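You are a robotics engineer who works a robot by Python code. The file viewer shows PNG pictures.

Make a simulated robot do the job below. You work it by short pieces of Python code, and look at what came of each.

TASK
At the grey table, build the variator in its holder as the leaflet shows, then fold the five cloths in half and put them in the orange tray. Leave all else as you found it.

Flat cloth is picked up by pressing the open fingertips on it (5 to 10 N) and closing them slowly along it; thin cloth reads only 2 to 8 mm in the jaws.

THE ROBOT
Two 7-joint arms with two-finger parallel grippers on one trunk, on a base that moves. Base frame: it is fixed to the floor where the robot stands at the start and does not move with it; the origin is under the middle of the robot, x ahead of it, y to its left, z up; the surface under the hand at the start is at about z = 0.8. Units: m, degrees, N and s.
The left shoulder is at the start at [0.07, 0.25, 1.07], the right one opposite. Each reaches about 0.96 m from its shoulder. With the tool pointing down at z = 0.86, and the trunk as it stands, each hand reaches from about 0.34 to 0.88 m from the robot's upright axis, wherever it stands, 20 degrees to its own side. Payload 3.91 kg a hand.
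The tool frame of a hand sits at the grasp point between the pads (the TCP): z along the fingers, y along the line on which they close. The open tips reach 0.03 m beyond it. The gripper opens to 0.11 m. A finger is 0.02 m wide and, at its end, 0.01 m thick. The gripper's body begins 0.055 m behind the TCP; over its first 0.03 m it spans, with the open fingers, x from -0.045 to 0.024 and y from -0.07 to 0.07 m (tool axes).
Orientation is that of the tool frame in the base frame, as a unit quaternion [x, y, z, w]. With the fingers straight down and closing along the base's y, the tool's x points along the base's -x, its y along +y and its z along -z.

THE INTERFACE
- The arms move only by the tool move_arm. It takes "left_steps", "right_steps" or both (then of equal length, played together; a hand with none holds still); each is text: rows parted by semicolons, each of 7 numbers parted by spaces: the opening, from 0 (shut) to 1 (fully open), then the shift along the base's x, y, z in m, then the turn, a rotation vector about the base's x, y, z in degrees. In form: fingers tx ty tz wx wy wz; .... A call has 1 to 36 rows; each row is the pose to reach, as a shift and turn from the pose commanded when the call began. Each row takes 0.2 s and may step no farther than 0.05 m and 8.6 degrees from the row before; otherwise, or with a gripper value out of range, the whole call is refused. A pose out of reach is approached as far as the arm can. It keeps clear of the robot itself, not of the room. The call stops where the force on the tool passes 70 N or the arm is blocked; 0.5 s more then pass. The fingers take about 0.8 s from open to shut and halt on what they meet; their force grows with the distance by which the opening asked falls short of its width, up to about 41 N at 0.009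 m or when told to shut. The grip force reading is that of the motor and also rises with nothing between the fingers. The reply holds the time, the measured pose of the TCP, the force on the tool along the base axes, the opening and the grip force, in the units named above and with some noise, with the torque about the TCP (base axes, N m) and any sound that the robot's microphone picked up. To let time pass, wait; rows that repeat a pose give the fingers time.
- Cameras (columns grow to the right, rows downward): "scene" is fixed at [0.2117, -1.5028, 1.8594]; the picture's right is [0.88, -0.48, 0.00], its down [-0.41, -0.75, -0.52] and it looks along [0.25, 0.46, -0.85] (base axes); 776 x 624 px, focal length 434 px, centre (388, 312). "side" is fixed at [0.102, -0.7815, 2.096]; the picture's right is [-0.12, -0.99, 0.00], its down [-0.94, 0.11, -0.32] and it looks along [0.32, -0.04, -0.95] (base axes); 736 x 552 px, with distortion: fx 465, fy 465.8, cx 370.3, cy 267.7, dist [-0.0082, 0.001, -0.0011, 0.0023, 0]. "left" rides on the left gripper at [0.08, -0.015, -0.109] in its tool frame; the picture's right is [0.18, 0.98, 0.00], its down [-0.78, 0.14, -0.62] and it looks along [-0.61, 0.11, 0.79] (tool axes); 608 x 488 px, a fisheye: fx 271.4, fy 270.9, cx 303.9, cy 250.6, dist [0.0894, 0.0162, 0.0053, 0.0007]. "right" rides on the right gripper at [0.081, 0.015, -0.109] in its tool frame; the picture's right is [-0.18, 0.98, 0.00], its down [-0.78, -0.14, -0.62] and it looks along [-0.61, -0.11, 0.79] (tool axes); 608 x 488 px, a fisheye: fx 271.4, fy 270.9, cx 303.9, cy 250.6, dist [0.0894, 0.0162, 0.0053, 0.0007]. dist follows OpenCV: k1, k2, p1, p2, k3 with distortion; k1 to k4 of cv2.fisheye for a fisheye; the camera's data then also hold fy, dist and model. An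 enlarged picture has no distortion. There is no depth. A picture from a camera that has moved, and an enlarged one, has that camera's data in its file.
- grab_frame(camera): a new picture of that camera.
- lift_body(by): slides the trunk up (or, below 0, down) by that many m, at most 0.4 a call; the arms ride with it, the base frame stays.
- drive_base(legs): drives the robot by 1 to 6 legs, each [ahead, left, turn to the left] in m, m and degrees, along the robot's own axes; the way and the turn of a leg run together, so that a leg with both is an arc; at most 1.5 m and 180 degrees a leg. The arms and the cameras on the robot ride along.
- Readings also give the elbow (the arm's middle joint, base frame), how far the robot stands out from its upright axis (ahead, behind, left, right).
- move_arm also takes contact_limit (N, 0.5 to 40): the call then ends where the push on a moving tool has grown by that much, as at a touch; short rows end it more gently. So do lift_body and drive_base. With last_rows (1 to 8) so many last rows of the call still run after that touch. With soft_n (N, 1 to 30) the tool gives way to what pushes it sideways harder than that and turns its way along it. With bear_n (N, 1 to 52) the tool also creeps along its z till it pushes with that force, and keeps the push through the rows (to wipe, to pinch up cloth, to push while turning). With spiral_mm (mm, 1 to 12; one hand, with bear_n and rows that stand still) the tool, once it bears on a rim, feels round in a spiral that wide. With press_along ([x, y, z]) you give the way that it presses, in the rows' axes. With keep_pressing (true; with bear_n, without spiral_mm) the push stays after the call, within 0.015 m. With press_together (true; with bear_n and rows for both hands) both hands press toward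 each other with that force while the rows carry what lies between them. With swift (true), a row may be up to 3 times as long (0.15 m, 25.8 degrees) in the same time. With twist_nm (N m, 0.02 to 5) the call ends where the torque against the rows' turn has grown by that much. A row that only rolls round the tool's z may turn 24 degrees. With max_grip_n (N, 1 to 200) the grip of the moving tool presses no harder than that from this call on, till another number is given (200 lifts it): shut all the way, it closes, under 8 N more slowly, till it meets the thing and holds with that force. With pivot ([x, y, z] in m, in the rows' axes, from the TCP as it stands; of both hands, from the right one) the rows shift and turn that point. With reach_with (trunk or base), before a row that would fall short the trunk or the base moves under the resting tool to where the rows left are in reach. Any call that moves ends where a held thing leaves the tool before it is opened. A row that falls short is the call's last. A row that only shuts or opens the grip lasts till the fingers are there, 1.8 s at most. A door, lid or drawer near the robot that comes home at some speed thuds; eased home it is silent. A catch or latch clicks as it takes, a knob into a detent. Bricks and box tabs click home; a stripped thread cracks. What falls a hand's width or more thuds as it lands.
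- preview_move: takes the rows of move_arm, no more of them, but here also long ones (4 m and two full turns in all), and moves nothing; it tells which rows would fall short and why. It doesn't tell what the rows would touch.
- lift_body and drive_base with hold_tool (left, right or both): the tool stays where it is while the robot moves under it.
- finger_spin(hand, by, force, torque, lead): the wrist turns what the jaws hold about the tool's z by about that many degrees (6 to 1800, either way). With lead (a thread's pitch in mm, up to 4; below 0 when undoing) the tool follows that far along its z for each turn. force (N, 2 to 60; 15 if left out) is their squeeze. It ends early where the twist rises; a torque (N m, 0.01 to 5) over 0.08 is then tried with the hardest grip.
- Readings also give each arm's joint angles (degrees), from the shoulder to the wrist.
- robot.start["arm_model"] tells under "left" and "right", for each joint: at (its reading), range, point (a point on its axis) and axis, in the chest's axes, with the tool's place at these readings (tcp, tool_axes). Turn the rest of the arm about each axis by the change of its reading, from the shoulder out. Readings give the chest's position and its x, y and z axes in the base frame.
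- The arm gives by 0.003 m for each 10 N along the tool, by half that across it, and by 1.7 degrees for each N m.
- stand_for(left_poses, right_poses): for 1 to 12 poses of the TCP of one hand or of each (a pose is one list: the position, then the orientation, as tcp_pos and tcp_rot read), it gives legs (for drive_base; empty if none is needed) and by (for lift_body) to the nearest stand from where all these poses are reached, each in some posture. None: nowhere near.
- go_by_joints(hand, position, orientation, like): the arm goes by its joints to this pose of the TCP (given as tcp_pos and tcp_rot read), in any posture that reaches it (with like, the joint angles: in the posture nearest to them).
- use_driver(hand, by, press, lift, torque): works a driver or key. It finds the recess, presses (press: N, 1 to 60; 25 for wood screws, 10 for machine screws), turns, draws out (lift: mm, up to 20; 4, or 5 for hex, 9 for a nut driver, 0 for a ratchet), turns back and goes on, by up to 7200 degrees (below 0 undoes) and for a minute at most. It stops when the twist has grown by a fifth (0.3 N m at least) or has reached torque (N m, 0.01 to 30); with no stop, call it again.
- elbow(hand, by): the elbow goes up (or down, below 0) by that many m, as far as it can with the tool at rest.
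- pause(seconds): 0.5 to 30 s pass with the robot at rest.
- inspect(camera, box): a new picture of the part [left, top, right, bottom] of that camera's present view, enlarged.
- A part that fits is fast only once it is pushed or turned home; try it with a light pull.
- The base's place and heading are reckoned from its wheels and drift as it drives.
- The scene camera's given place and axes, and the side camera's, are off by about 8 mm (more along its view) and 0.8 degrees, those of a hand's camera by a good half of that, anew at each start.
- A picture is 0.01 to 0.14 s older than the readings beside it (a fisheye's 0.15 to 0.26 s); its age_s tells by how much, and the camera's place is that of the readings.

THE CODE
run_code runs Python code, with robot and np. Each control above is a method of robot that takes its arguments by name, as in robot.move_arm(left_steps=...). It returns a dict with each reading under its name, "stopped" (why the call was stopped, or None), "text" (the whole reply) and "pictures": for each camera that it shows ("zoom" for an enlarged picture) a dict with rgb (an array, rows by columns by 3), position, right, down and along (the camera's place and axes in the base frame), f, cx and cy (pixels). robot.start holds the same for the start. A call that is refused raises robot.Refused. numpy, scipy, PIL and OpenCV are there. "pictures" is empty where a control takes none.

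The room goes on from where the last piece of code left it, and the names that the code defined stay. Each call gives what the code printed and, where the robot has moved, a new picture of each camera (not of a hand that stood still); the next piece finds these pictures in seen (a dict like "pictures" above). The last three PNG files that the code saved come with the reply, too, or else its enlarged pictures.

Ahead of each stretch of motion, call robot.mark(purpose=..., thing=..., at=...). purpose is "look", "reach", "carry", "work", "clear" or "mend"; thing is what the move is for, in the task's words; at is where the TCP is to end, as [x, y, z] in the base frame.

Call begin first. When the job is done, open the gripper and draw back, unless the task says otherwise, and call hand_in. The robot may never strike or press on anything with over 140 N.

Request:
begin()

```text
The code runs in /workdir/runs/start0.
t: 0.0
left_tcp_pos: [0.5742, -0.0162, 0.9884]
left_tcp_rot: [0.003, 1.0, 0.0, -0.003]
left_wrist_force: [0.0, 0.0, 0.0]
left_torque: [0.0, 0.0, 0.0]
left_finger_gap: 0.11
left_grasp_force: 0.0
left_joint angles: [97.9, 15.0, -84.1, 89.1, 97.7, -98.0, 74.7]
left_elbow: [0.457, 0.335, 1.1261]
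right_tcp_pos: [0.4017, -0.563, 1.0179]
right_tcp_rot: [-0.004, 1.0, -0.001, -0.001]
right_wrist_force: [0.0, 0.0, 0.0]
right_torque: [0.0, 0.0, 0.0]
right_finger_gap: 0.11
right_grasp_force: 0.0
right_joint angles: [21.2, 113.5, -17.5, 110.4, 112.1, -87.2, 11.5]
right_elbow: [0.032, -0.619, 1.221]
trunk travel left (down, up): [-0.505, 0.435]
robot x, y, heading: [-0.0031, 0.0003, -0.1]
stands out: [0.63, 0.29, 0.4, 0.7]
chest position: [0.0034, -0.002, 1.0699]
chest axes: [[1.0, 0.0001, -0.0032], [0.0, 1.0, 0.0018], [0.0032, -0.0018, 1.0]]
at 0 s; pictures: scene, right, left, side
```

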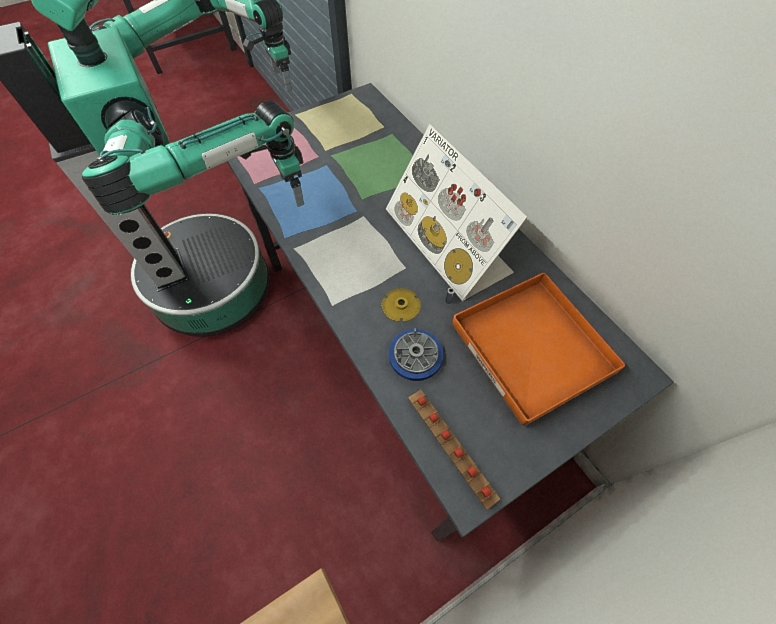

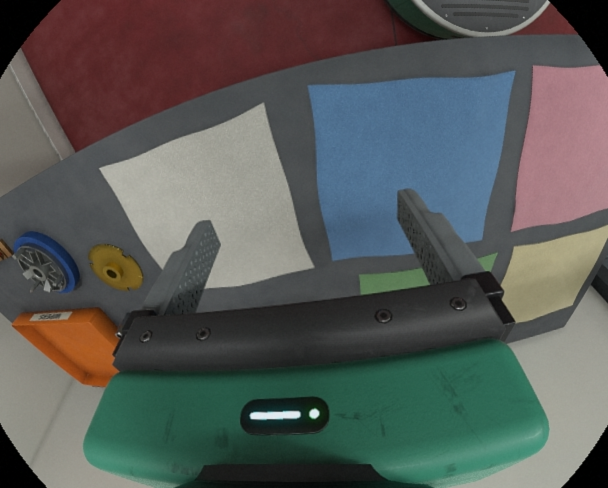

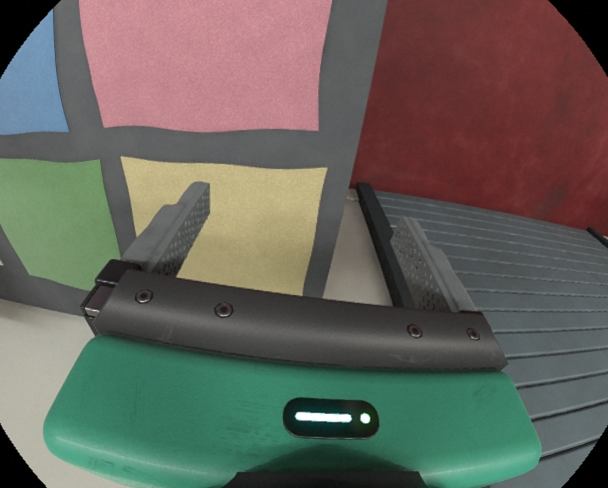

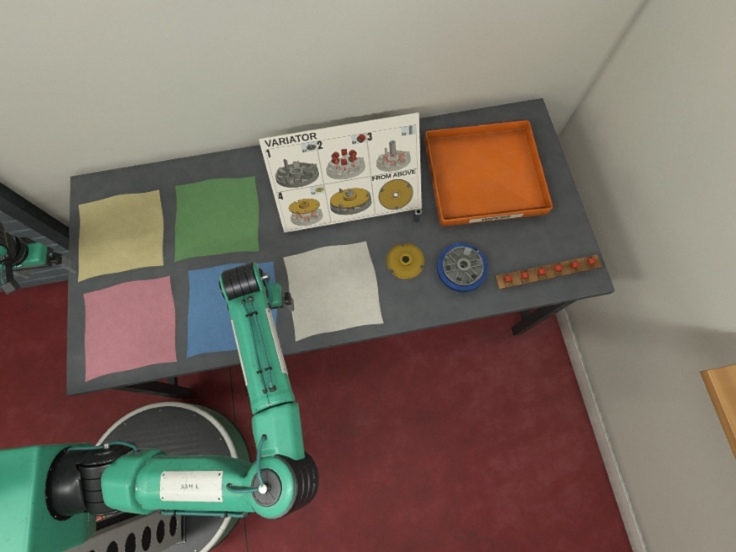

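```python
from PIL import Image
import cv2
def save(p,name):
    Image.fromarray(np.asarray(p['rgb']).astype(np.uint8)).save(name)
r=robot.inspect(camera='side',box=[255,105,430,240]); 
print(r['text']); print({k:(v if k!='rgb' else v.shape) for k,v in r['pictures']['zoom'].items()})
save(r['pictures']['zoom'],'a.png')
r=robot.inspect(camera='scene',box=[380,120,535,305]); save(r['pictures']['zoom'],'b.png')
r=robot.inspect(camera='scene',box=[370,275,480,385]); save(r['pictures']['zoom'],'c.png')
print(robot.start.keys())
print(robot.start['arm_model'])
```

```text
4.08 times; it has an f, cx and cy of its own
{'position': array([ 0.102 , -0.7815,  2.096 ]), 'right': array([-0.1154, -0.9933,  0.    ]), 'down': array([-0.9401,  0.1092, -0.3229]), 'along': array([ 0.3208, -0.0373, -0.9464]), 'f': 1895.8, 'cx': 482.2, 'cy': 662.9, 'age_s': 0.105, 'rgb': (550, 736, 3)}
dict_keys(['stopped', 'text', 't', 'left_tcp_pos', 'left_tcp_rot', 'left_wrist_force', 'left_torque', 'left_finger_gap', 'left_grasp_force', 'left_joint angles', 'left_elbow', 'right_tcp_pos', 'right_tcp_rot', 'right_wrist_force', 'right_torque', 'right_finger_gap', 'right_grasp_force', 'right_joint angles', 'right_elbow', 'trunk travel left (down, up)', 'robot x, y, heading', 'stands out', 'chest position', 'chest axes', 'pictures', 'arm_model'])
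{'left': {'at': [97.93, 15.03, -84.06, 89.08, 97.73, -97.95, 74.72], 'range': [[-66.0, 170.0], [-23.0, 147.0], [-147.0, 147.0], [2.0, 144.0], [-164.0, 164.0], [-115.0, 115.0], [-172.0, 172.0]], 'point': [[0.0666, 0.1764, 0.0002], [0.0666, 0.252, 0.0001], [0.1814, 0.2831, 0.0164], [0.4539, 0.3365, 0.0572], [0.5032, 0.2288, 0.0768], [0.5676, -0.0117, 0.1127], [0.5677, -0.0119, 0.0577]], 'axis': [[0.0, -1.0, 0.0018], [-0.1411, 0.0018, 0.99], [-0.9561, -0.2595, -0.1358], [0.1669, -0.1017, -0.9807], [-0.256, 0.9561, -0.1427], [-0.966, -0.2587, -0.0004], [-0.0015, 0.0041, 1.0]], 'slides': [False, False, False, False, False, False, False], 'tcp': [0.5679, -0.0125, -0.0773], 'tool_axes': [[-1.0, 0.005, -0.0015], [0.005, 1.0, -0.0041], [0.0015, -0.0041, -1.0]]}, 'right': {'at': [21.17, 113.49, -17.48, 110.4, 112.07, -87.23, 11.54], 'range': [[-66.0, 170.0], [-23.0, 147.0], [-147.0, 147.0], [2.0, 144.0], [-164.0, 164.0], [-115.0, 115.0], [-172.0, 172.0]], 'point': [[0.0666, -0.1724, 0.0009], [0.0666, -0.248, 0.001], [0.0492, -0.358, 0.0457], [0.0283, -0.617, 0.152], [0.1482, -0.6105, 0.1543], [0.3941, -0.5583, 0.143], [0.3944, -0.5586, 0.088]], 'axis': [[0.0, -1.0, 0.0018], [-0.9314, -0.0007, -0.3641], [-0.1451, -0.9165, 0.3728], [-0.0388, 0.3818, 0.9234], [0.9772, 0.2075, -0.0447], [0.2079, -0.9781, 0.0062], [0.0049, -0.0053, -1.0]], 'slides': [False, False, False, False, False, False, False], 'tcp': [0.395, -0.5593, -0.0469], 'tool_axes': [[-1.0, -0.0081, -0.0048], [-0.008, 1.0, -0.0053], [0.0049, -0.0053, -1.0]]}}
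at 0 s; pictures: a.png, b.png, c.png
```

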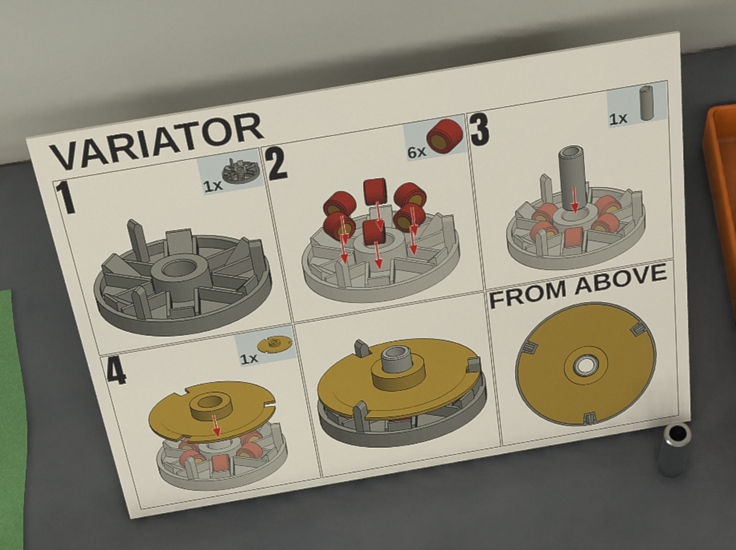

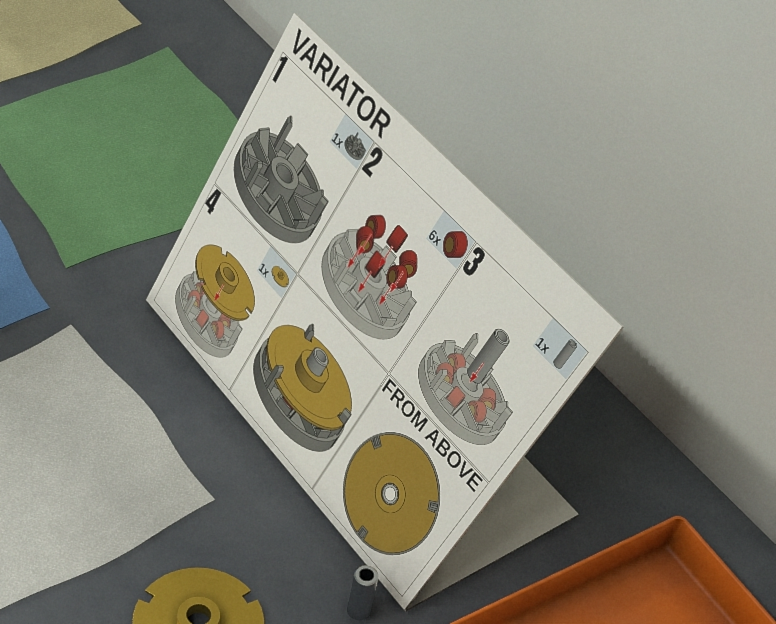

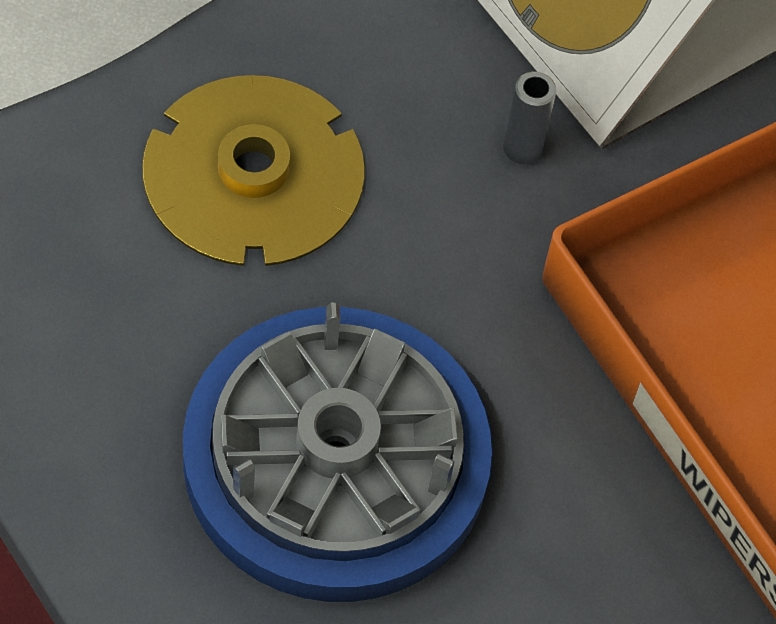

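```python
r=robot.inspect(camera='scene',box=[400,380,510,515]); save(r['pictures']['zoom'],'a.png')
r=robot.inspect(camera='side',box=[490,240,610,310]); save(r['pictures']['zoom'],'b.png')
r=robot.inspect(camera='side',box=[380,200,500,300]); save(r['pictures']['zoom'],'c.png')
```

```text
at 0 s; pictures: a.png, b.png, c.png
```

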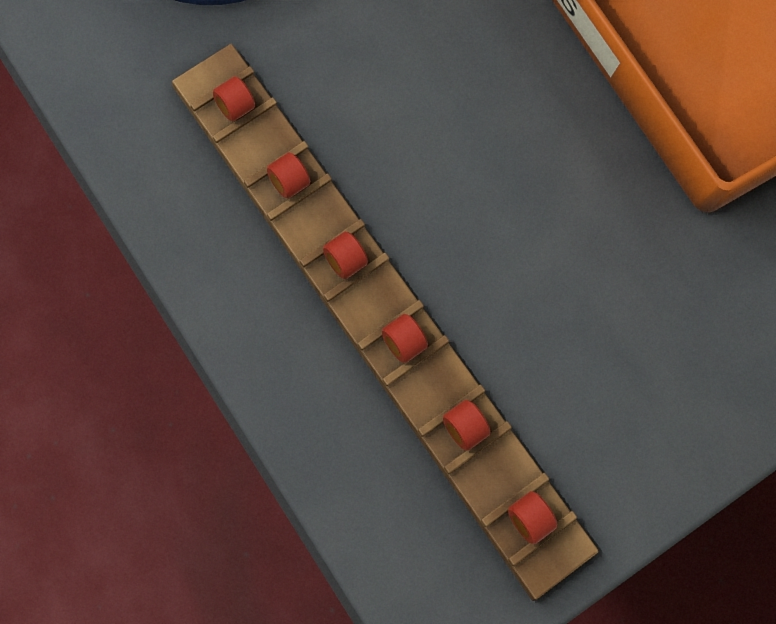

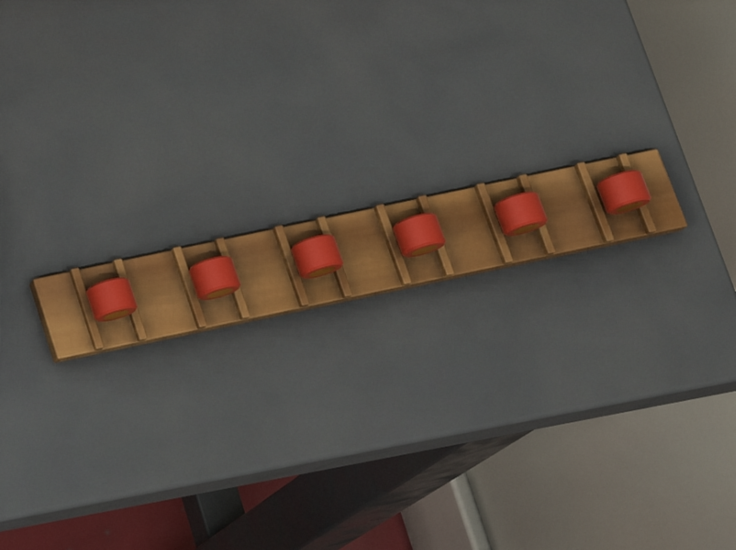

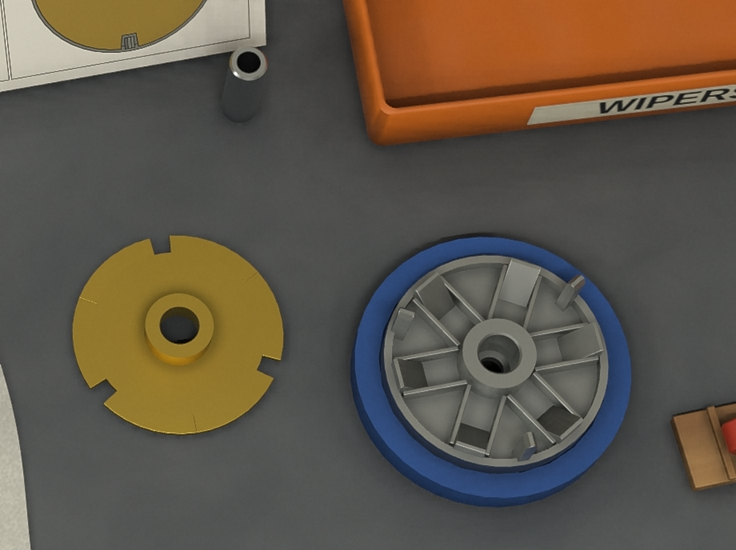

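```python
r=robot.inspect(camera='side',box=[315,125,375,185]); save(r['pictures']['zoom'],'a.png')
r=robot.inspect(camera='side',box=[360,120,425,185]); save(r['pictures']['zoom'],'b.png')
r=robot.inspect(camera='side',box=[275,165,425,235]); save(r['pictures']['zoom'],'c.png')
```

```text
at 0 s; pictures: a.png, b.png, c.png
```

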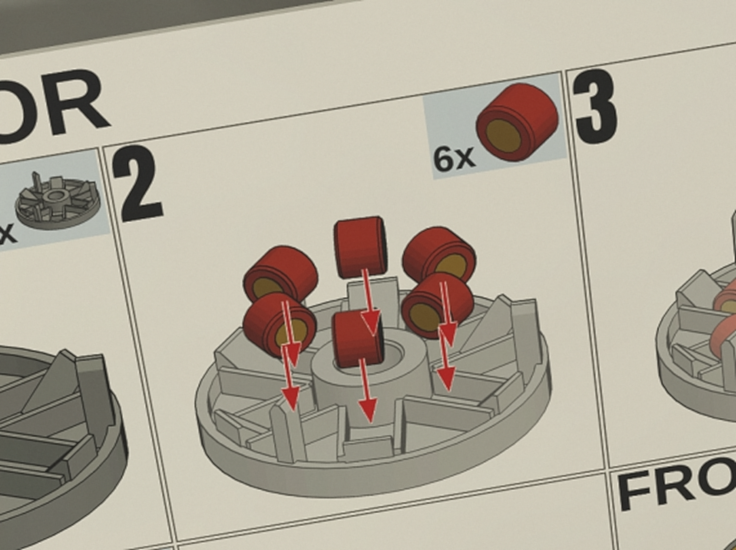

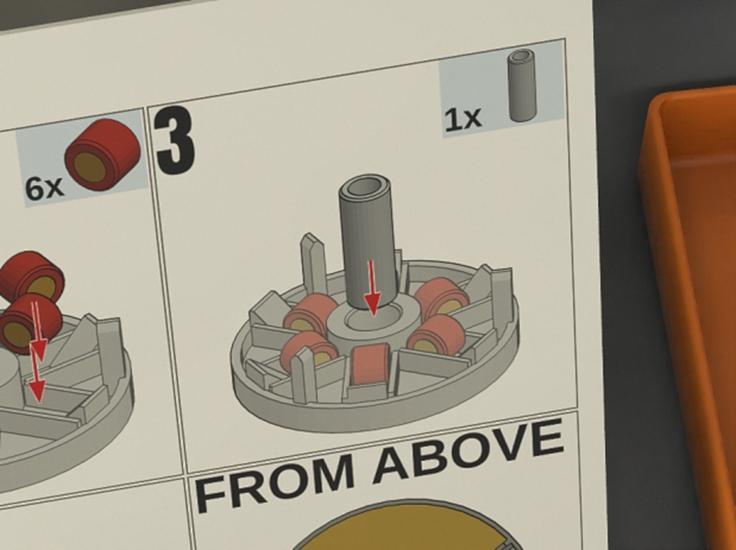

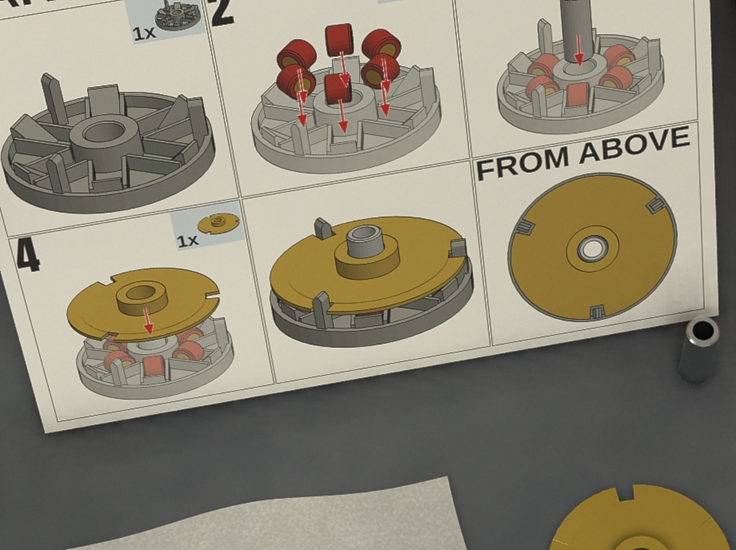

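```python
from scipy.spatial.transform import Rotation as R
from scipy.optimize import least_squares
np.set_printoptions(precision=4,suppress=True,linewidth=160)
def cam(p): return {k:(np.array(v) if isinstance(v,(list,tuple,np.ndarray)) else v) for k,v in p.items()}
def Rc(p): 
    M=np.array([p['right'],p['down'],p['along']],float).T
    u,s,vt=np.linalg.svd(M); return u@vt
def ray(p,u,v):
    f=p['f']; fy=p.get('fy',f)
    K=np.array([[f,0,p['cx']],[0,fy,p['cy']],[0,0,1.]])
    pt=np.array([[[u,v]]],float)
    if p.get('model') is not None and 'fish' in str(p['model']):
        x=(u-p['cx'])/f; y=(v-p['cy'])/fy; td=np.hypot(x,y); k=p['dist']; t=td
        for _ in range(30):
            t=t-(t*(1+k[0]*t**2+k[1]*t**4+k[2]*t**6+k[3]*t**8)-td)/(1+3*k[0]*t**2+5*k[1]*t**4+7*k[2]*t**6+9*k[3]*t**8)
        d=np.array([x/td*np.sin(t),y/td*np.sin(t),np.cos(t)]) if td>1e-9 else np.array([0,0,1.])
    elif p.get('dist') is not None:
        q=cv2.undistortPoints(pt,K,np.array(p['dist'],float))[0,0]; d=np.array([q[0],q[1],1.])
    else:
        d=np.array([(u-p['cx'])/f,(v-p['cy'])/fy,1.])
    d=Rc(p)@d
    return np.array(p['position'],float),d/np.linalg.norm(d)
def proj(p,X):
    X=np.atleast_2d(X); c=(X-np.array(p['position']))@Rc(p)
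    f=p['f']; fy=p.get('fy',f)
    if p.get('model') is not None and 'fish' in str(p['model']):
        k=p['dist']; rr=np.hypot(c[:,0],c[:,1]); t=np.arctan2(rr,c[:,2]); td=t*(1+k[0]*t**2+k[1]*t**4+k[2]*t**6+k[3]*t**8)
        x=c[:,0]/np.maximum(rr,1e-12)*td; y=c[:,1]/np.maximum(rr,1e-12)*td
    else:
        x=c[:,0]/c[:,2]; y=c[:,1]/c[:,2]
        if p.get('dist') is not None:
            k1,k2,p1,p2,k3=p['dist']; r2=x*x+y*y; a=1+k1*r2+k2*r2**2+k3*r2**3
            x,y=x*a+2*p1*x*y+p2*(r2+2*x*x), y*a+p1*(r2+2*y*y)+2*p2*x*y
    return np.c_[f*x+p['cx'],fy*y+p['cy']]
def onz(p,u,v,z):
    o,d=ray(p,u,v); return o+d*(z-o[2])/d[2]
def tri(*obs):
    A=np.zeros((3,3));b=np.zeros(3);rs=[]
    for p,u,v in obs:
        o,d=ray(p,u,v); M=np.eye(3)-np.outer(d,d); A+=M;b+=M@o;rs.append((o,M))
    X=np.linalg.solve(A,b); return X,max(np.linalg.norm(M@(X-o)) for o,M in rs)
def zoom(c,box,name=None):
    r=robot.inspect(camera=c,box=[int(b) for b in box]); p=r['pictures']['zoom']
    if name: save(p,name)
    return p
S0=robot.start['pictures']
for k in S0: print(k,{a:b for a,b in S0[k].items() if a!='rgb'})
A1=zoom('scene',[370,275,480,385]); B1=zoom('side',[380,200,500,300])
A2=zoom('scene',[400,380,510,515]); B2=zoom('side',[490,240,610,310])
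print('hub',tri((A1,339,418),(B1,499,353)))
print('plate hub',tri((A1,254,154),(B1,179,325)))
print('sleeve top',tri((A1,535,87),(B1,248,63)))
print('notch',tri((A1,244,263),(B1,273,377)),tri((A1,265,263),(B1,281,359)))
for a,b in zip([(233,98),(288,175),(345,255),(405,338),(466,425),(533,517)],[(112,299),(214,277),(317,256),(419,234),(521,213),(623,191)]):
    print('roller',tri((A2,*a),(B2,*b)))
print('board',tri((A2,172,81),(B2,57,358)),tri((A2,233,44),(B2,33,279)),tri((A2,598,550),(B2,657,150)),tri((A2,535,598),(B2,686,226)))
sc,sd=S0['scene'],S0['side']
print('white',tri((sc,332,305),(sd,383,323)),tri((sc,405,267),(sd,366,241)),tri((sc,295,248),(sd,296,341)))
print('table',tri((sc,463,535),(sd,613,291)),tri((sc,676,383),(sd,542,98)),tri((sc,371,83),(sd,71,176)))
```

```text
scene {'position': array([ 0.2117, -1.5028,  1.8594]), 'right': array([ 0.8773, -0.48  ,  0.    ]), 'down': array([-0.4099, -0.7492, -0.5204]), 'along': array([ 0.2498,  0.4565, -0.854 ]), 'f': 434.4, 'cx': 388.0, 'cy': 312.0, 'age_s': 0.12}
right {'position': array([ 0.3214, -0.5493,  1.1277]), 'right': array([ 0.1699,  0.9855, -0.0012]), 'down': array([ 0.7771, -0.1332,  0.6152]), 'along': array([ 0.6061, -0.1055, -0.7884]), 'f': 271.4, 'cx': 303.9, 'cy': 250.6, 'fy': 270.9, 'dist': array([0.0894, 0.0162, 0.0053, 0.0007]), 'model': 'fisheye', 'age_s': 0.228}
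left {'position': array([ 0.494 , -0.0298,  1.0974]), 'right': array([-0.1735,  0.9849,  0.0008]), 'down': array([0.7784, 0.1367, 0.6127]), 'along': array([ 0.6033,  0.1069, -0.7904]), 'f': 271.4, 'cx': 303.9, 'cy': 250.6, 'fy': 270.9, 'dist': array([0.0894, 0.0162, 0.0053, 0.0007]), 'model': 'fisheye', 'age_s': 0.192}
side {'position': array([ 0.102 , -0.7815,  2.096 ]), 'right': array([-0.1154, -0.9933,  0.    ]), 'down': array([-0.9401,  0.1092, -0.3229]), 'along': array([ 0.3208, -0.0373, -0.9464]), 'f': 465.0, 'cx': 370.3, 'cy': 267.7, 'fy': 465.8, 'dist': array([-0.0082,  0.001 , -0.0011,  0.0023,  0.    ]), 'model': 'radial', 'age_s': 0.105}
hub (array([ 0.5119, -1.096 ,  0.8476]), np.float64(0.0065527734188870305))
plate hub (array([ 0.5572, -0.9376,  0.8191]), np.float64(0.007517741476132577))
sleeve top (array([ 0.6855, -0.9905,  0.8573]), np.float64(0.006353539194941384))
notch (array([ 0.5258, -0.9844,  0.8078]), np.float64(0.007022116421759387)) (array([ 0.5346, -0.9899,  0.8091]), np.float64(0.0068167499901557625))
roller (array([ 0.457 , -1.2185,  0.8293]), np.float64(0.004633913717048617))
roller (array([ 0.4614, -1.2681,  0.829 ]), np.float64(0.00393536962566432))
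roller (array([ 0.4652, -1.3178,  0.83  ]), np.float64(0.0034688591841523808))
roller (array([ 0.4694, -1.3673,  0.831 ]), np.float64(0.0029051829845545296))
roller (array([ 0.4729, -1.4166,  0.8325]), np.float64(0.0021904006141739507))
roller (array([ 0.4775, -1.4668,  0.8328]), np.float64(0.001731220647624885))
board (array([ 0.4354, -1.1911,  0.8171]), np.float64(0.005066625280588527)) (array([ 0.4754, -1.1884,  0.8157]), np.float64(0.005317170451659363)) (array([ 0.4986, -1.4935,  0.8235]), np.float64(0.0017370970084319873)) (array([ 0.4597, -1.4964,  0.824 ]), np.float64(0.0017937603179408936))
white (array([ 0.3797, -0.8481,  0.813 ]), np.float64(0.009190027895693108)) (array([ 0.6311, -0.8292,  0.8107]), np.float64(0.008028627062074911)) (array([ 0.3628, -0.6011,  0.8093]), np.float64(0.014066196499602373))
table (array([ 0.3878, -1.5132,  0.8143]), np.float64(0.001763940731577088)) (array([ 1.0872, -1.4845,  0.7818]), np.float64(0.0013482192232981145)) (array([0.9842, 0.089 , 0.7907]), np.float64(0.018774429786688186))
at 0 s; pictures: 012_zoom.png, 013_zoom.png, 014_zoom.png
```

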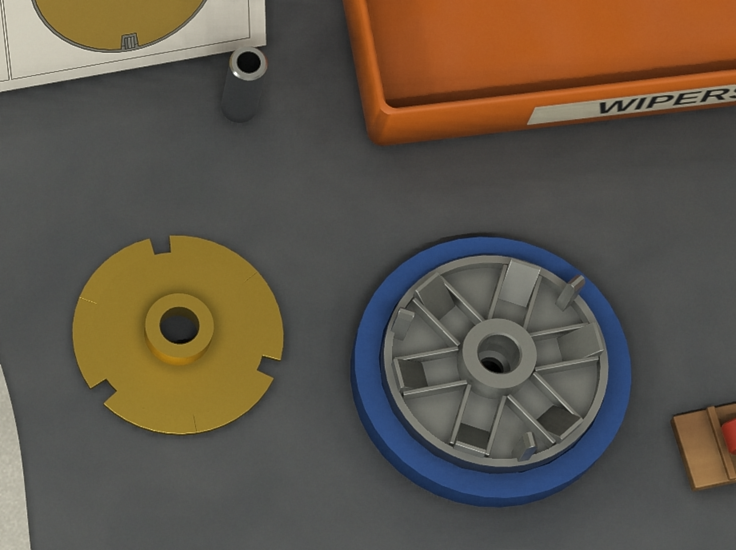

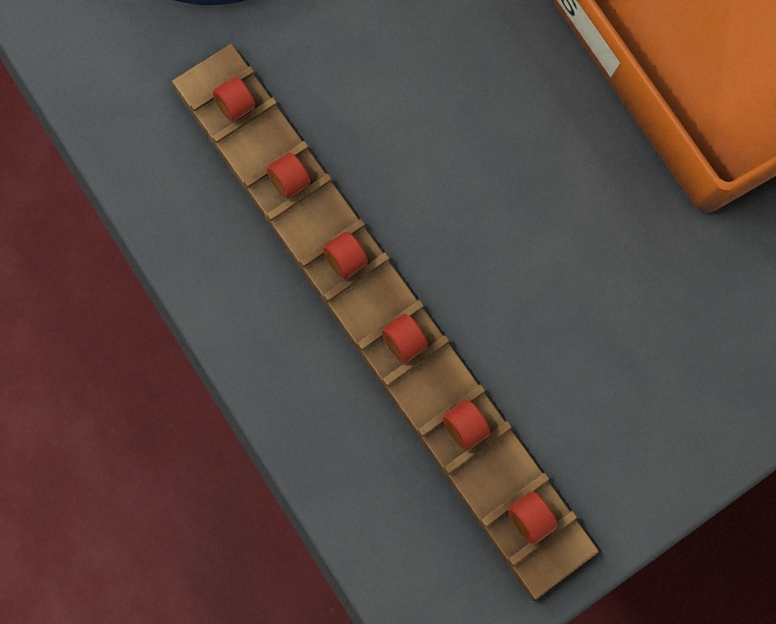

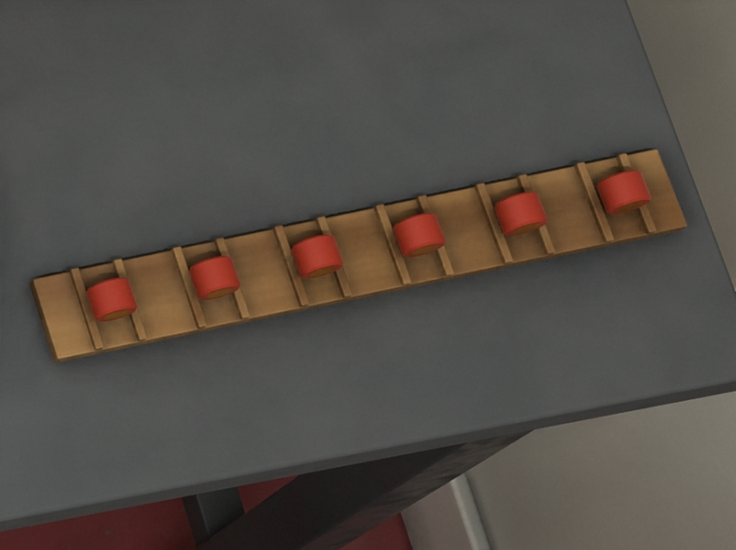

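```python
Z={}
Z['sd1']=zoom('side',[55,160,290,400],'a.png')
Z['sc1']=zoom('scene',[220,70,430,315],'b.png')
Z['sd2']=zoom('side',[260,85,630,360],'c.png')
```

```text
at 0 s; pictures: a.png, b.png, c.png
```

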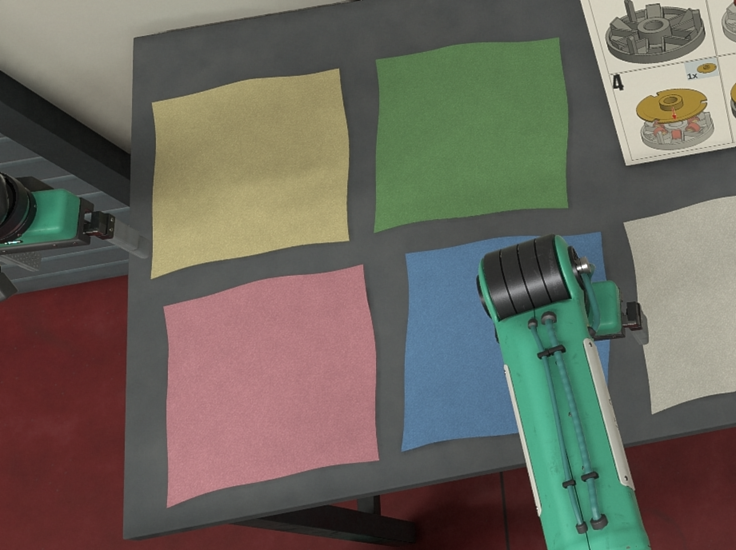

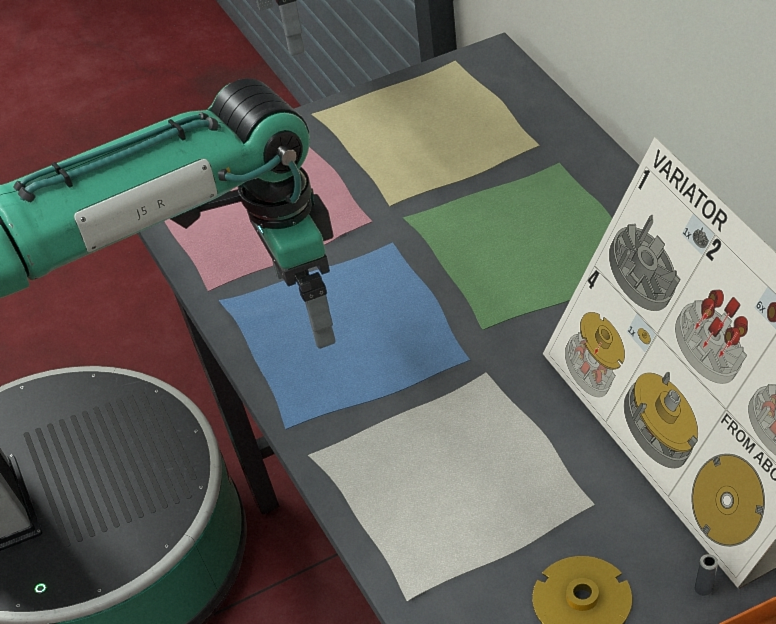

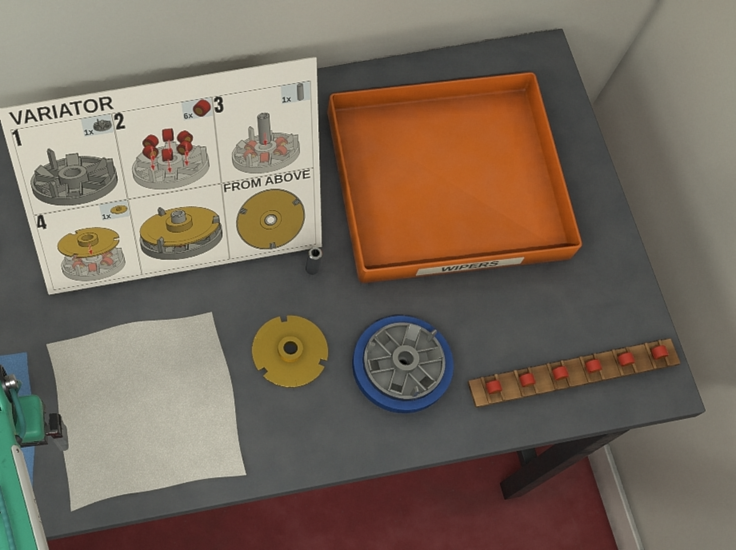

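```python
Z['sc2']=zoom('scene',[380,240,690,545],'a.png')
Z['r1']=zoom('right',[85,60,345,300],'b.png')
Z['r2']=zoom('right',[295,50,560,300],'c.png')
```

```text
at 0 s; pictures: a.png, b.png, c.png
```

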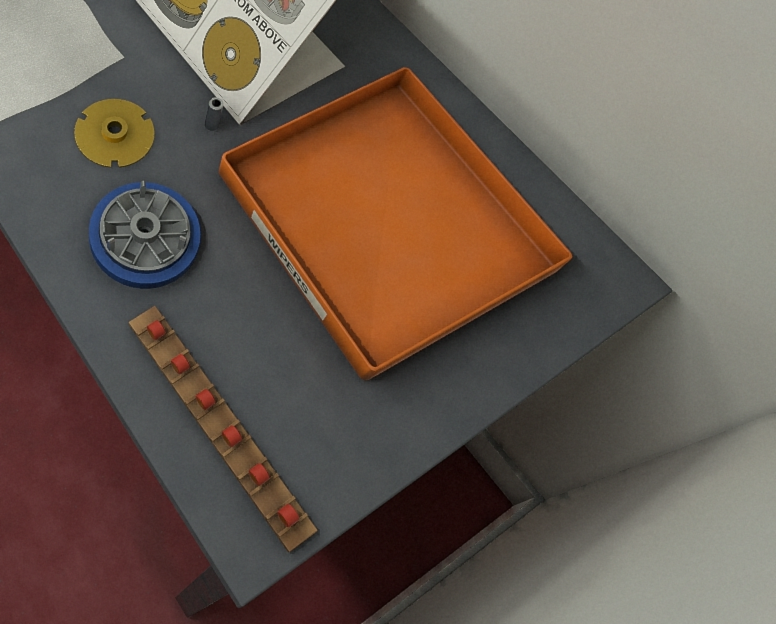

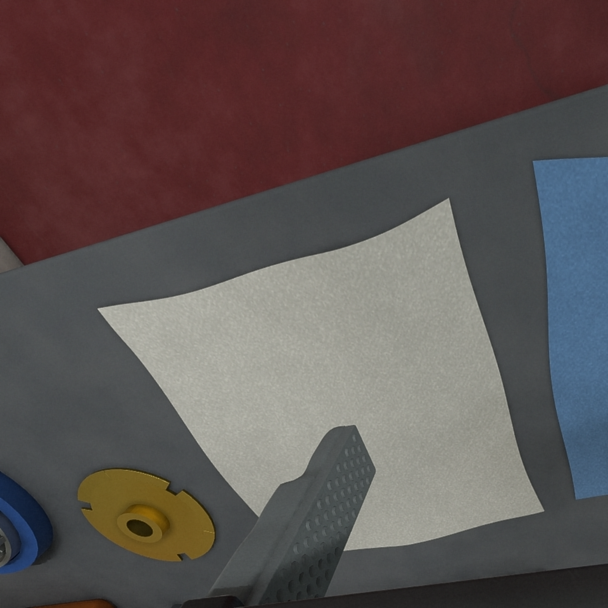

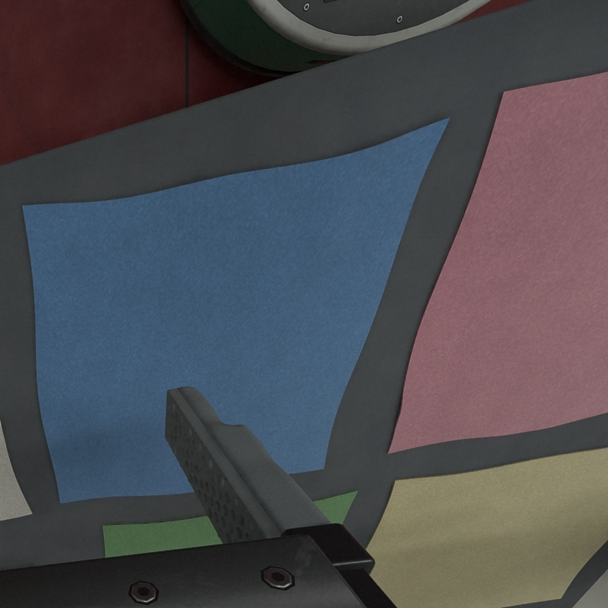

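```python
Z['A1']=A1;Z['B1']=B1;Z['A2']=A2;Z['B2']=B2;Z['l0']=S0['left']
camof={'sd1':'side','sd2':'side','B1':'side','B2':'side','sc1':'scene','sc2':'scene','A1':'scene','A2':'scene','r1':'right','r2':'right','l0':'left'}
obs={'sd1':dict(yFL=(152,102),yFR=(339,69),yNR=(349,240),yNL=(151,278),gFL=(376,59),gFR=(559,38),gNR=(567,208),gNL=(374,232),pFL=(164,307),pFR=(363,264),pNR=(378,460),pNL=(167,506),bFL=(406,254),bFR=(601,232),bNL=(402,451),wFL=(624,223),wNL=(652,414),tFL=(134,38),tNL=(123,538)),
'sc1':dict(yNL=(313,114),yFL=(456,61),yFR=(539,146),yNR=(389,205),gNL=(403,217),gFL=(559,163),gNR=(482,328),pNR=(209,289),pFR=(372,221),bNL=(219,300),bFL=(394,243),bFR=(469,359),bNR=(285,428),wNL=(308,455),wFL=(485,373),wFR=(594,504),wNR=(407,600),tFL=(503,33),_lTL=(655,138),lBL=(543,354)),
'sd2':dict(wFL=(47,344),wFR=(212,312),wNR=(246,475),wNL=(71,510),tFR=(563,29),tNR=(705,410),_trFL=(329,95),_trFR=(534,73),_trNR=(581,246),_trNL=(360,271),lBL=(49,293),_lTR=(316,58)),
'sc2':dict(tFR=(673,292),tNR=(241,605),_trFL=(407,69),_trFR=(572,257),_trNR=(370,375),_trNL=(222,155)),
'r1':dict(wNR=(97,308),wNL=(449,198),wFL=(544,511),bNR=(533,160),bFR=(576,499),_phub=(141,527)),
'r2':dict(bNR=(23,206),bNL=(449,118),bFR=(60,502),bFL=(324,469),pNR=(503,92),pFR=(388,453),yNR=(396,480),gNR=(104,527),gNL=(357,491),wFL=(32,514)),
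'l0':dict(pFR=(104,127),pFL=(318,130),yNR=(120,156),yNL=(327,168),gNL=(100,159),bFL=(68,131)),
'A1':dict(_hub=(339,418),_phub=(254,154),_slv=(535,87),_n1=(244,263),_n2=(265,263)),
'B1':dict(_hub=(499,353),_phub=(179,325),_slv=(248,63),_n1=(273,377),_n2=(281,359)),
'A2':dict(_b1=(172,81),_b2=(233,44),_b3=(598,550),_b4=(535,598)),
'B2':dict(_b1=(57,358),_b2=(33,279),_b3=(657,150),_b4=(686,226))}
Z['sc0']=S0['scene'];Z['sd0']=S0['side'];camof['sc0']='scene';camof['sd0']='side'
obs['sc0']=dict(_lTR=(527,217)); obs['sd0']=dict(_lTL=(260,139))
for i,(a,b) in enumerate(zip([(233,98),(288,175),(345,255),(405,338),(466,425),(533,517)],[(112,299),(214,277),(317,256),(419,234),(521,213),(623,191)])):
    obs['A2'][f'_r{i}']=a; obs['B2'][f'_r{i}']=b
def corr(p,d):
    q=dict(p); Rm=R.from_rotvec(d[3:]).as_matrix()
    q['position']=np.array(p['position'])+d[:3]
    for k in('right','down','along'): q[k]=Rm@np.array(p[k])
    return q
names=sorted({n for o in obs.values() for n in o}); cams=['scene','side','right','left']
X0=[]
for n in names:
    k=[k for k in obs if n in obs[k]][0]; X0.append(onz(Z[k],*obs[k][n],0.8))
def res(x):
    D=x[:24].reshape(4,6); zt=x[24]; X=x[25:].reshape(-1,3); out=[]
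    for k,o in obs.items():
        p=corr(Z[k],D[cams.index(camof[k])]); idx=[names.index(n) for n in o]
        out+=list(((proj(p,X[idx])-np.array(list(o.values())))/1.0).ravel())
    for i,n in enumerate(names):
        if n[0]!='_': out.append((X[i,2]-zt-(0 if n[0] in 'tl' else 0.001))/0.0007)
    for i in range(4):
        s=1 if i<2 else 0.7
        out+=list(D[i,:3]/(0.006*s))+list(D[i,3:]/np.radians(0.5*s))
    return np.array(out)
sol=least_squares(res,np.r_[np.zeros(24),0.8,np.ravel(X0)],loss='soft_l1')
D=sol.x[:24].reshape(4,6); print(D[:,:3],np.degrees(D[:,3:]),sol.x[24],np.sqrt(np.mean(sol.fun**2)))
P=dict(zip(names,sol.x[25:].reshape(-1,3)))
for n in names: print(n,P[n])
DC=dict(zip(cams,D))
sdc=corr(S0['side'],DC['side']); scc=corr(S0['scene'],DC['scene'])
print('wall right',onz(sdc,556,312,0),onz(sdc,632,550,0),onz(scc,420,622,0),onz(scc,598,487,0))
print('legs',onz(sdc,516,333,0),onz(sdc,190,394,0),onz(scc,440,538,0),onz(scc,277,270,0))
print('wood',tri((sdc,701,371),(scc,322,569)))
```

```text
[[-0.0031  0.      0.0046]
 [ 0.0024  0.0007 -0.0067]
 [-0.0027 -0.0014  0.0005]
 [ 0.0032  0.001  -0.0001]] [[-0.469   0.3021  0.8991]
 [ 0.0365  0.0509 -0.3554]
 [ 0.229   0.3219 -0.1171]
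 [-0.0181 -0.107   0.7479]] 0.8029633944005048 0.48955516936133725
_b1 [ 0.4294 -1.1923  0.8073]
_b2 [ 0.4693 -1.1894  0.807 ]
_b3 [ 0.4957 -1.4973  0.8106]
_b4 [ 0.4568 -1.5008  0.8096]
_hub [ 0.505  -1.0964  0.8418]
_lTL [ 0.8279 -0.5837  1.0688]
_lTR [ 0.8592 -1.0001  1.0652]
_n1 [ 0.5175 -0.9849  0.8026]
_n2 [ 0.5264 -0.9905  0.8041]
_phub [ 0.5483 -0.9382  0.8151]
_r0 [ 0.4512 -1.2197  0.8199]
_r1 [ 0.4561 -1.2696  0.819 ]
_r2 [ 0.4604 -1.3197  0.8193]
_r3 [ 0.4651 -1.3697  0.8196]
_r4 [ 0.4691 -1.4196  0.8204]
_r5 [ 0.4743 -1.4704  0.8198]
_slv [ 0.6753 -0.9908  0.8568]
_trFL [ 0.9546 -1.0584  0.8379]
_trFR [ 0.9494 -1.3866  0.8463]
_trNL [ 0.6474 -1.0555  0.8371]
_trNR [ 0.6413 -1.3885  0.8387]
bFL [ 0.5932 -0.3036  0.8041]
bFR [ 0.592  -0.5524  0.804 ]
bNL [ 0.3415 -0.2986  0.8041]
bNR [ 0.3405 -0.5493  0.8039]
gFL [ 0.8795 -0.2617  0.804 ]
gFR [ 0.8818 -0.5106  0.804 ]
gNL [ 0.6276 -0.2629  0.8039]
gNR [ 0.6315 -0.5105  0.8041]
lBL [ 0.6824 -0.5896  0.8031]
pFL [ 0.5596 -0.0018  0.8039]
pFR [ 0.5855 -0.2492  0.8038]
pNL [ 0.3106 -0.0243  0.804 ]
pNR [ 0.3349 -0.2726  0.8038]
tFL [0.9531 0.0692 0.803 ]
tFR [ 1.0594 -1.4772  0.8029]
tNL [0.2799 0.0247 0.803 ]
tNR [ 0.3837 -1.5204  0.803 ]
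wFL [ 0.6012 -0.5825  0.804 ]
wFR [ 0.6227 -0.8312  0.804 ]
wNL [ 0.3502 -0.6012  0.8038]
wNR [ 0.3714 -0.8499  0.804 ]
yFL [0.8514 0.036  0.8039]
yFR [ 0.871  -0.2123  0.8039]
yNL [0.6003 0.0173 0.8039]
yNR [ 0.62   -0.2309  0.8042]
wall right [ 0.4927 -1.686   0.    ] [-0.4828 -1.7452  0.    ] [ 0.2349 -1.6903  0.    ] [ 1.0908 -1.6394  0.    ]
legs [ 0.4199 -1.4825  0.    ] [ 0.3286 -0.0137  0.    ] [ 0.433  -1.4991  0.    ] [ 0.3256 -0.0151  0.    ]
wood (array([ 0.1258, -1.4556,  1.133 ]), np.float64(0.0011365739594269818))
at 0 s; pictures: none, as the robot has not moved
```

```python
Z['sdw']=zoom('side',[620,330,736,500],'a.png')
Z['scw']=zoom('scene',[220,530,400,624],'b.png')
Z['rw']=zoom('right',[0,0,200,260],'c.png')
```

```text
at 0 s; pictures: a.png, b.png, c.png
```

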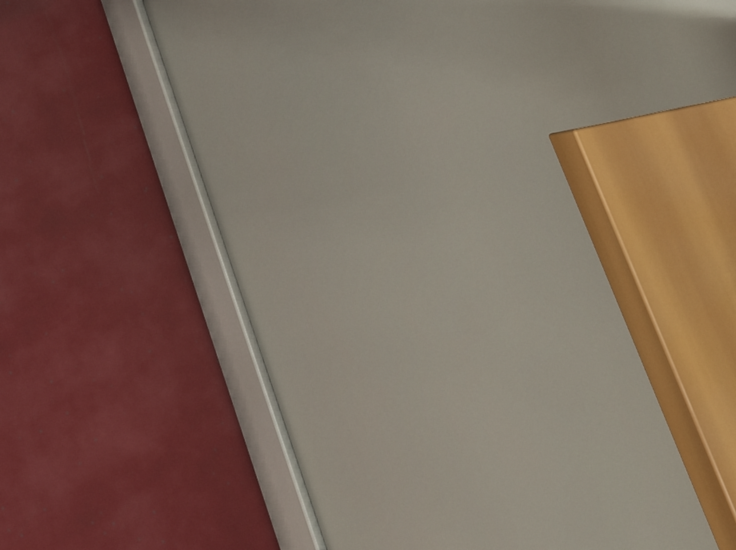

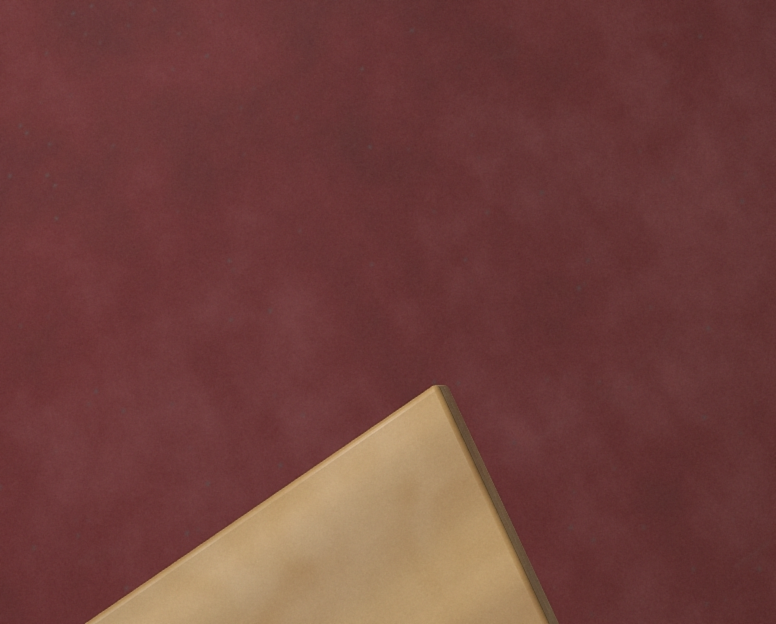

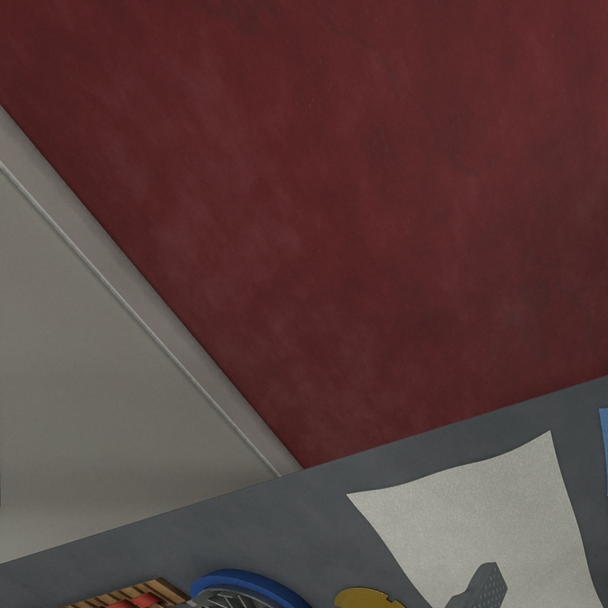

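```python
a=corr(Z['sdw'],DC['side']); b=corr(Z['scw'],DC['scene'])
t,e=tri((a,575,130),(b,436,386)); print('top corner',t,e)
print('bottom',tri((a,549,135),(b,447,386)))
print(onz(a,736,520,t[2]),onz(a,736,98,t[2]),onz(b,90,622,t[2]),onz(b,546,622,t[2]))
def qdown(yaw):
    # yaw 0: closing along base y, camera toward the robot
    return (R.from_euler('z',yaw,degrees=True)*R.from_quat([0,1,0,0]))
def pose(p,yaw): return list(map(float,p))+list(map(float,qdown(yaw).as_quat()))
# track directions
a1=corr(A1,DC['scene']); b1=corr(B1,DC['side'])
hub=P['_hub']
for nm,(u,v) in dict(a=(525,265),b=(598,338),c=(567,428),d=(469,450),e=(400,376),f=(427,285)).items():
    X=onz(b1,u,v,0.842); d=X-hub; print(nm,X,np.degrees(np.arctan2(d[1],d[0])),np.hypot(d[0],d[1]))
print(robot.stand_for(right_poses=[pose([0.474,-1.47,0.85],94),pose([0.505,-1.096,0.87],0),pose([0.675,-0.99,0.87],0)]))
```

```text
top corner [ 0.126  -1.4562  1.1517] 0.0002245286555969992
bottom (array([ 0.126 , -1.4564,  1.1272]), np.float64(0.00021567842090686545))
[-0.0947 -1.47    1.1517] [ 0.1329 -1.5619  1.1517] [ 0.0058 -1.4643  1.1517] [ 0.131  -1.5302  1.1517]
a [ 0.5499 -1.1187  0.842 ] -26.3572975981918 0.05017963755844838
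b [ 0.5056 -1.1485  0.842 ] -89.2878259014819 0.05203899396479044
c [ 0.4596 -1.1231  0.842 ] -149.48637506462308 0.05259011905923521
d [ 0.4542 -1.0714  0.842 ] 153.76401393690645 0.05661201734708156
e [ 0.4976 -1.0435  0.842 ] 97.88473527291698 0.053462562970479556
f [ 0.5452 -1.0661  0.842 ] 37.07224329497014 0.05038442906926802
{'stopped': None, 'text': 'legs: [[0.15, -0.675, 0.0]]\nby: 0.0', 'legs': [[0.15, -0.675, 0.0]], 'by': 0.0, 'pictures': {}}
at 0 s; pictures: scene, side
```

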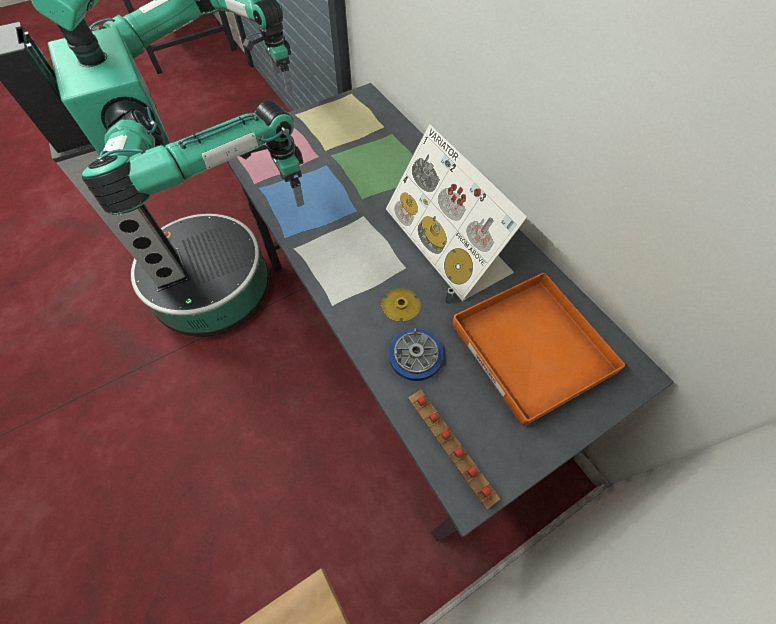

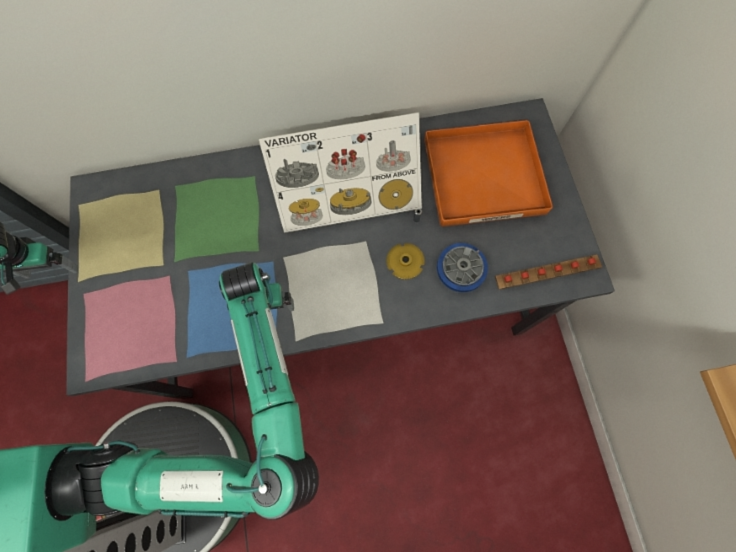

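```python
def state(r): 
    return {k:(np.array(v) if isinstance(v,(list,tuple,np.ndarray)) else v) for k,v in r.items() if k not in('pictures','arm_model')}
ST=state(robot.start)
def Tof(st,h): return np.array(st[h+'_tcp_pos']),R.from_quat(st[h+'_tcp_rot']).as_matrix()
def totool(p,st,h):
    t,Rm=Tof(st,h); q=dict(p); q['position']=Rm.T@(np.array(p['position'])-t)
    for k in('right','down','along'): q[k]=Rm.T@np.array(p[k])
    return q
FR1=zoom('right',[140,205,250,315],'a.png'); FR2=zoom('right',[380,175,490,285],'b.png')
FL1=zoom('left',[125,170,235,280]); FL2=zoom('left',[370,200,480,310])
FR0=zoom('right',[110,150,520,400],'c.png')
for p in (FR1,FR2): print({k:v for k,v in totool(p,ST,'right').items() if k!='rgb'})
print({k:v for k,v in totool(S0['right'],ST,'right').items() if k!='rgb'})
for p,s in((FR1,-1),(FR2,1)):
    q=totool(p,ST,'right')
    print(proj(q,[[x,s*y,0.03] for x in(0.01,-0.01) for y in(0.055,0.065)]))
```

```text
{'position': array([ 0.0804,  0.0141, -0.1097]), 'right': array([-0.1778,  0.9841, -0.0011]), 'down': array([-0.7748, -0.1406, -0.6165]), 'along': array([-0.6068, -0.1088,  0.7874]), 'f': 1289.9, 'cx': 866.6, 'cy': 253.1, 'age_s': 0.228}
{'position': array([ 0.0804,  0.0141, -0.1097]), 'right': array([-0.1778,  0.9841, -0.0011]), 'down': array([-0.7748, -0.1406, -0.6165]), 'along': array([-0.6068, -0.1088,  0.7874]), 'f': 1209.7, 'cx': -346.6, 'cy': 411.1, 'age_s': 0.228}
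{'position': array([ 0.0804,  0.0141, -0.1097]), 'right': array([-0.1778,  0.9841, -0.0011]), 'down': array([-0.7748, -0.1406, -0.6165]), 'along': array([-0.6068, -0.1088,  0.7874]), 'f': 271.4, 'cx': 303.9, 'cy': 250.6, 'fy': 270.9, 'dist': array([0.0894, 0.0162, 0.0053, 0.0007]), 'model': 'fisheye', 'age_s': 0.228}
[[418.4884  77.3377]
 [342.8142  89.7697]
 [476.6529 205.6791]
 [405.9091 216.4364]]
[[ 82.5277 106.7274]
 [166.591   92.9172]
 [ 76.8746 246.6245]
 [154.4951 234.8215]]
at 0 s; pictures: a.png, b.png, c.png
```

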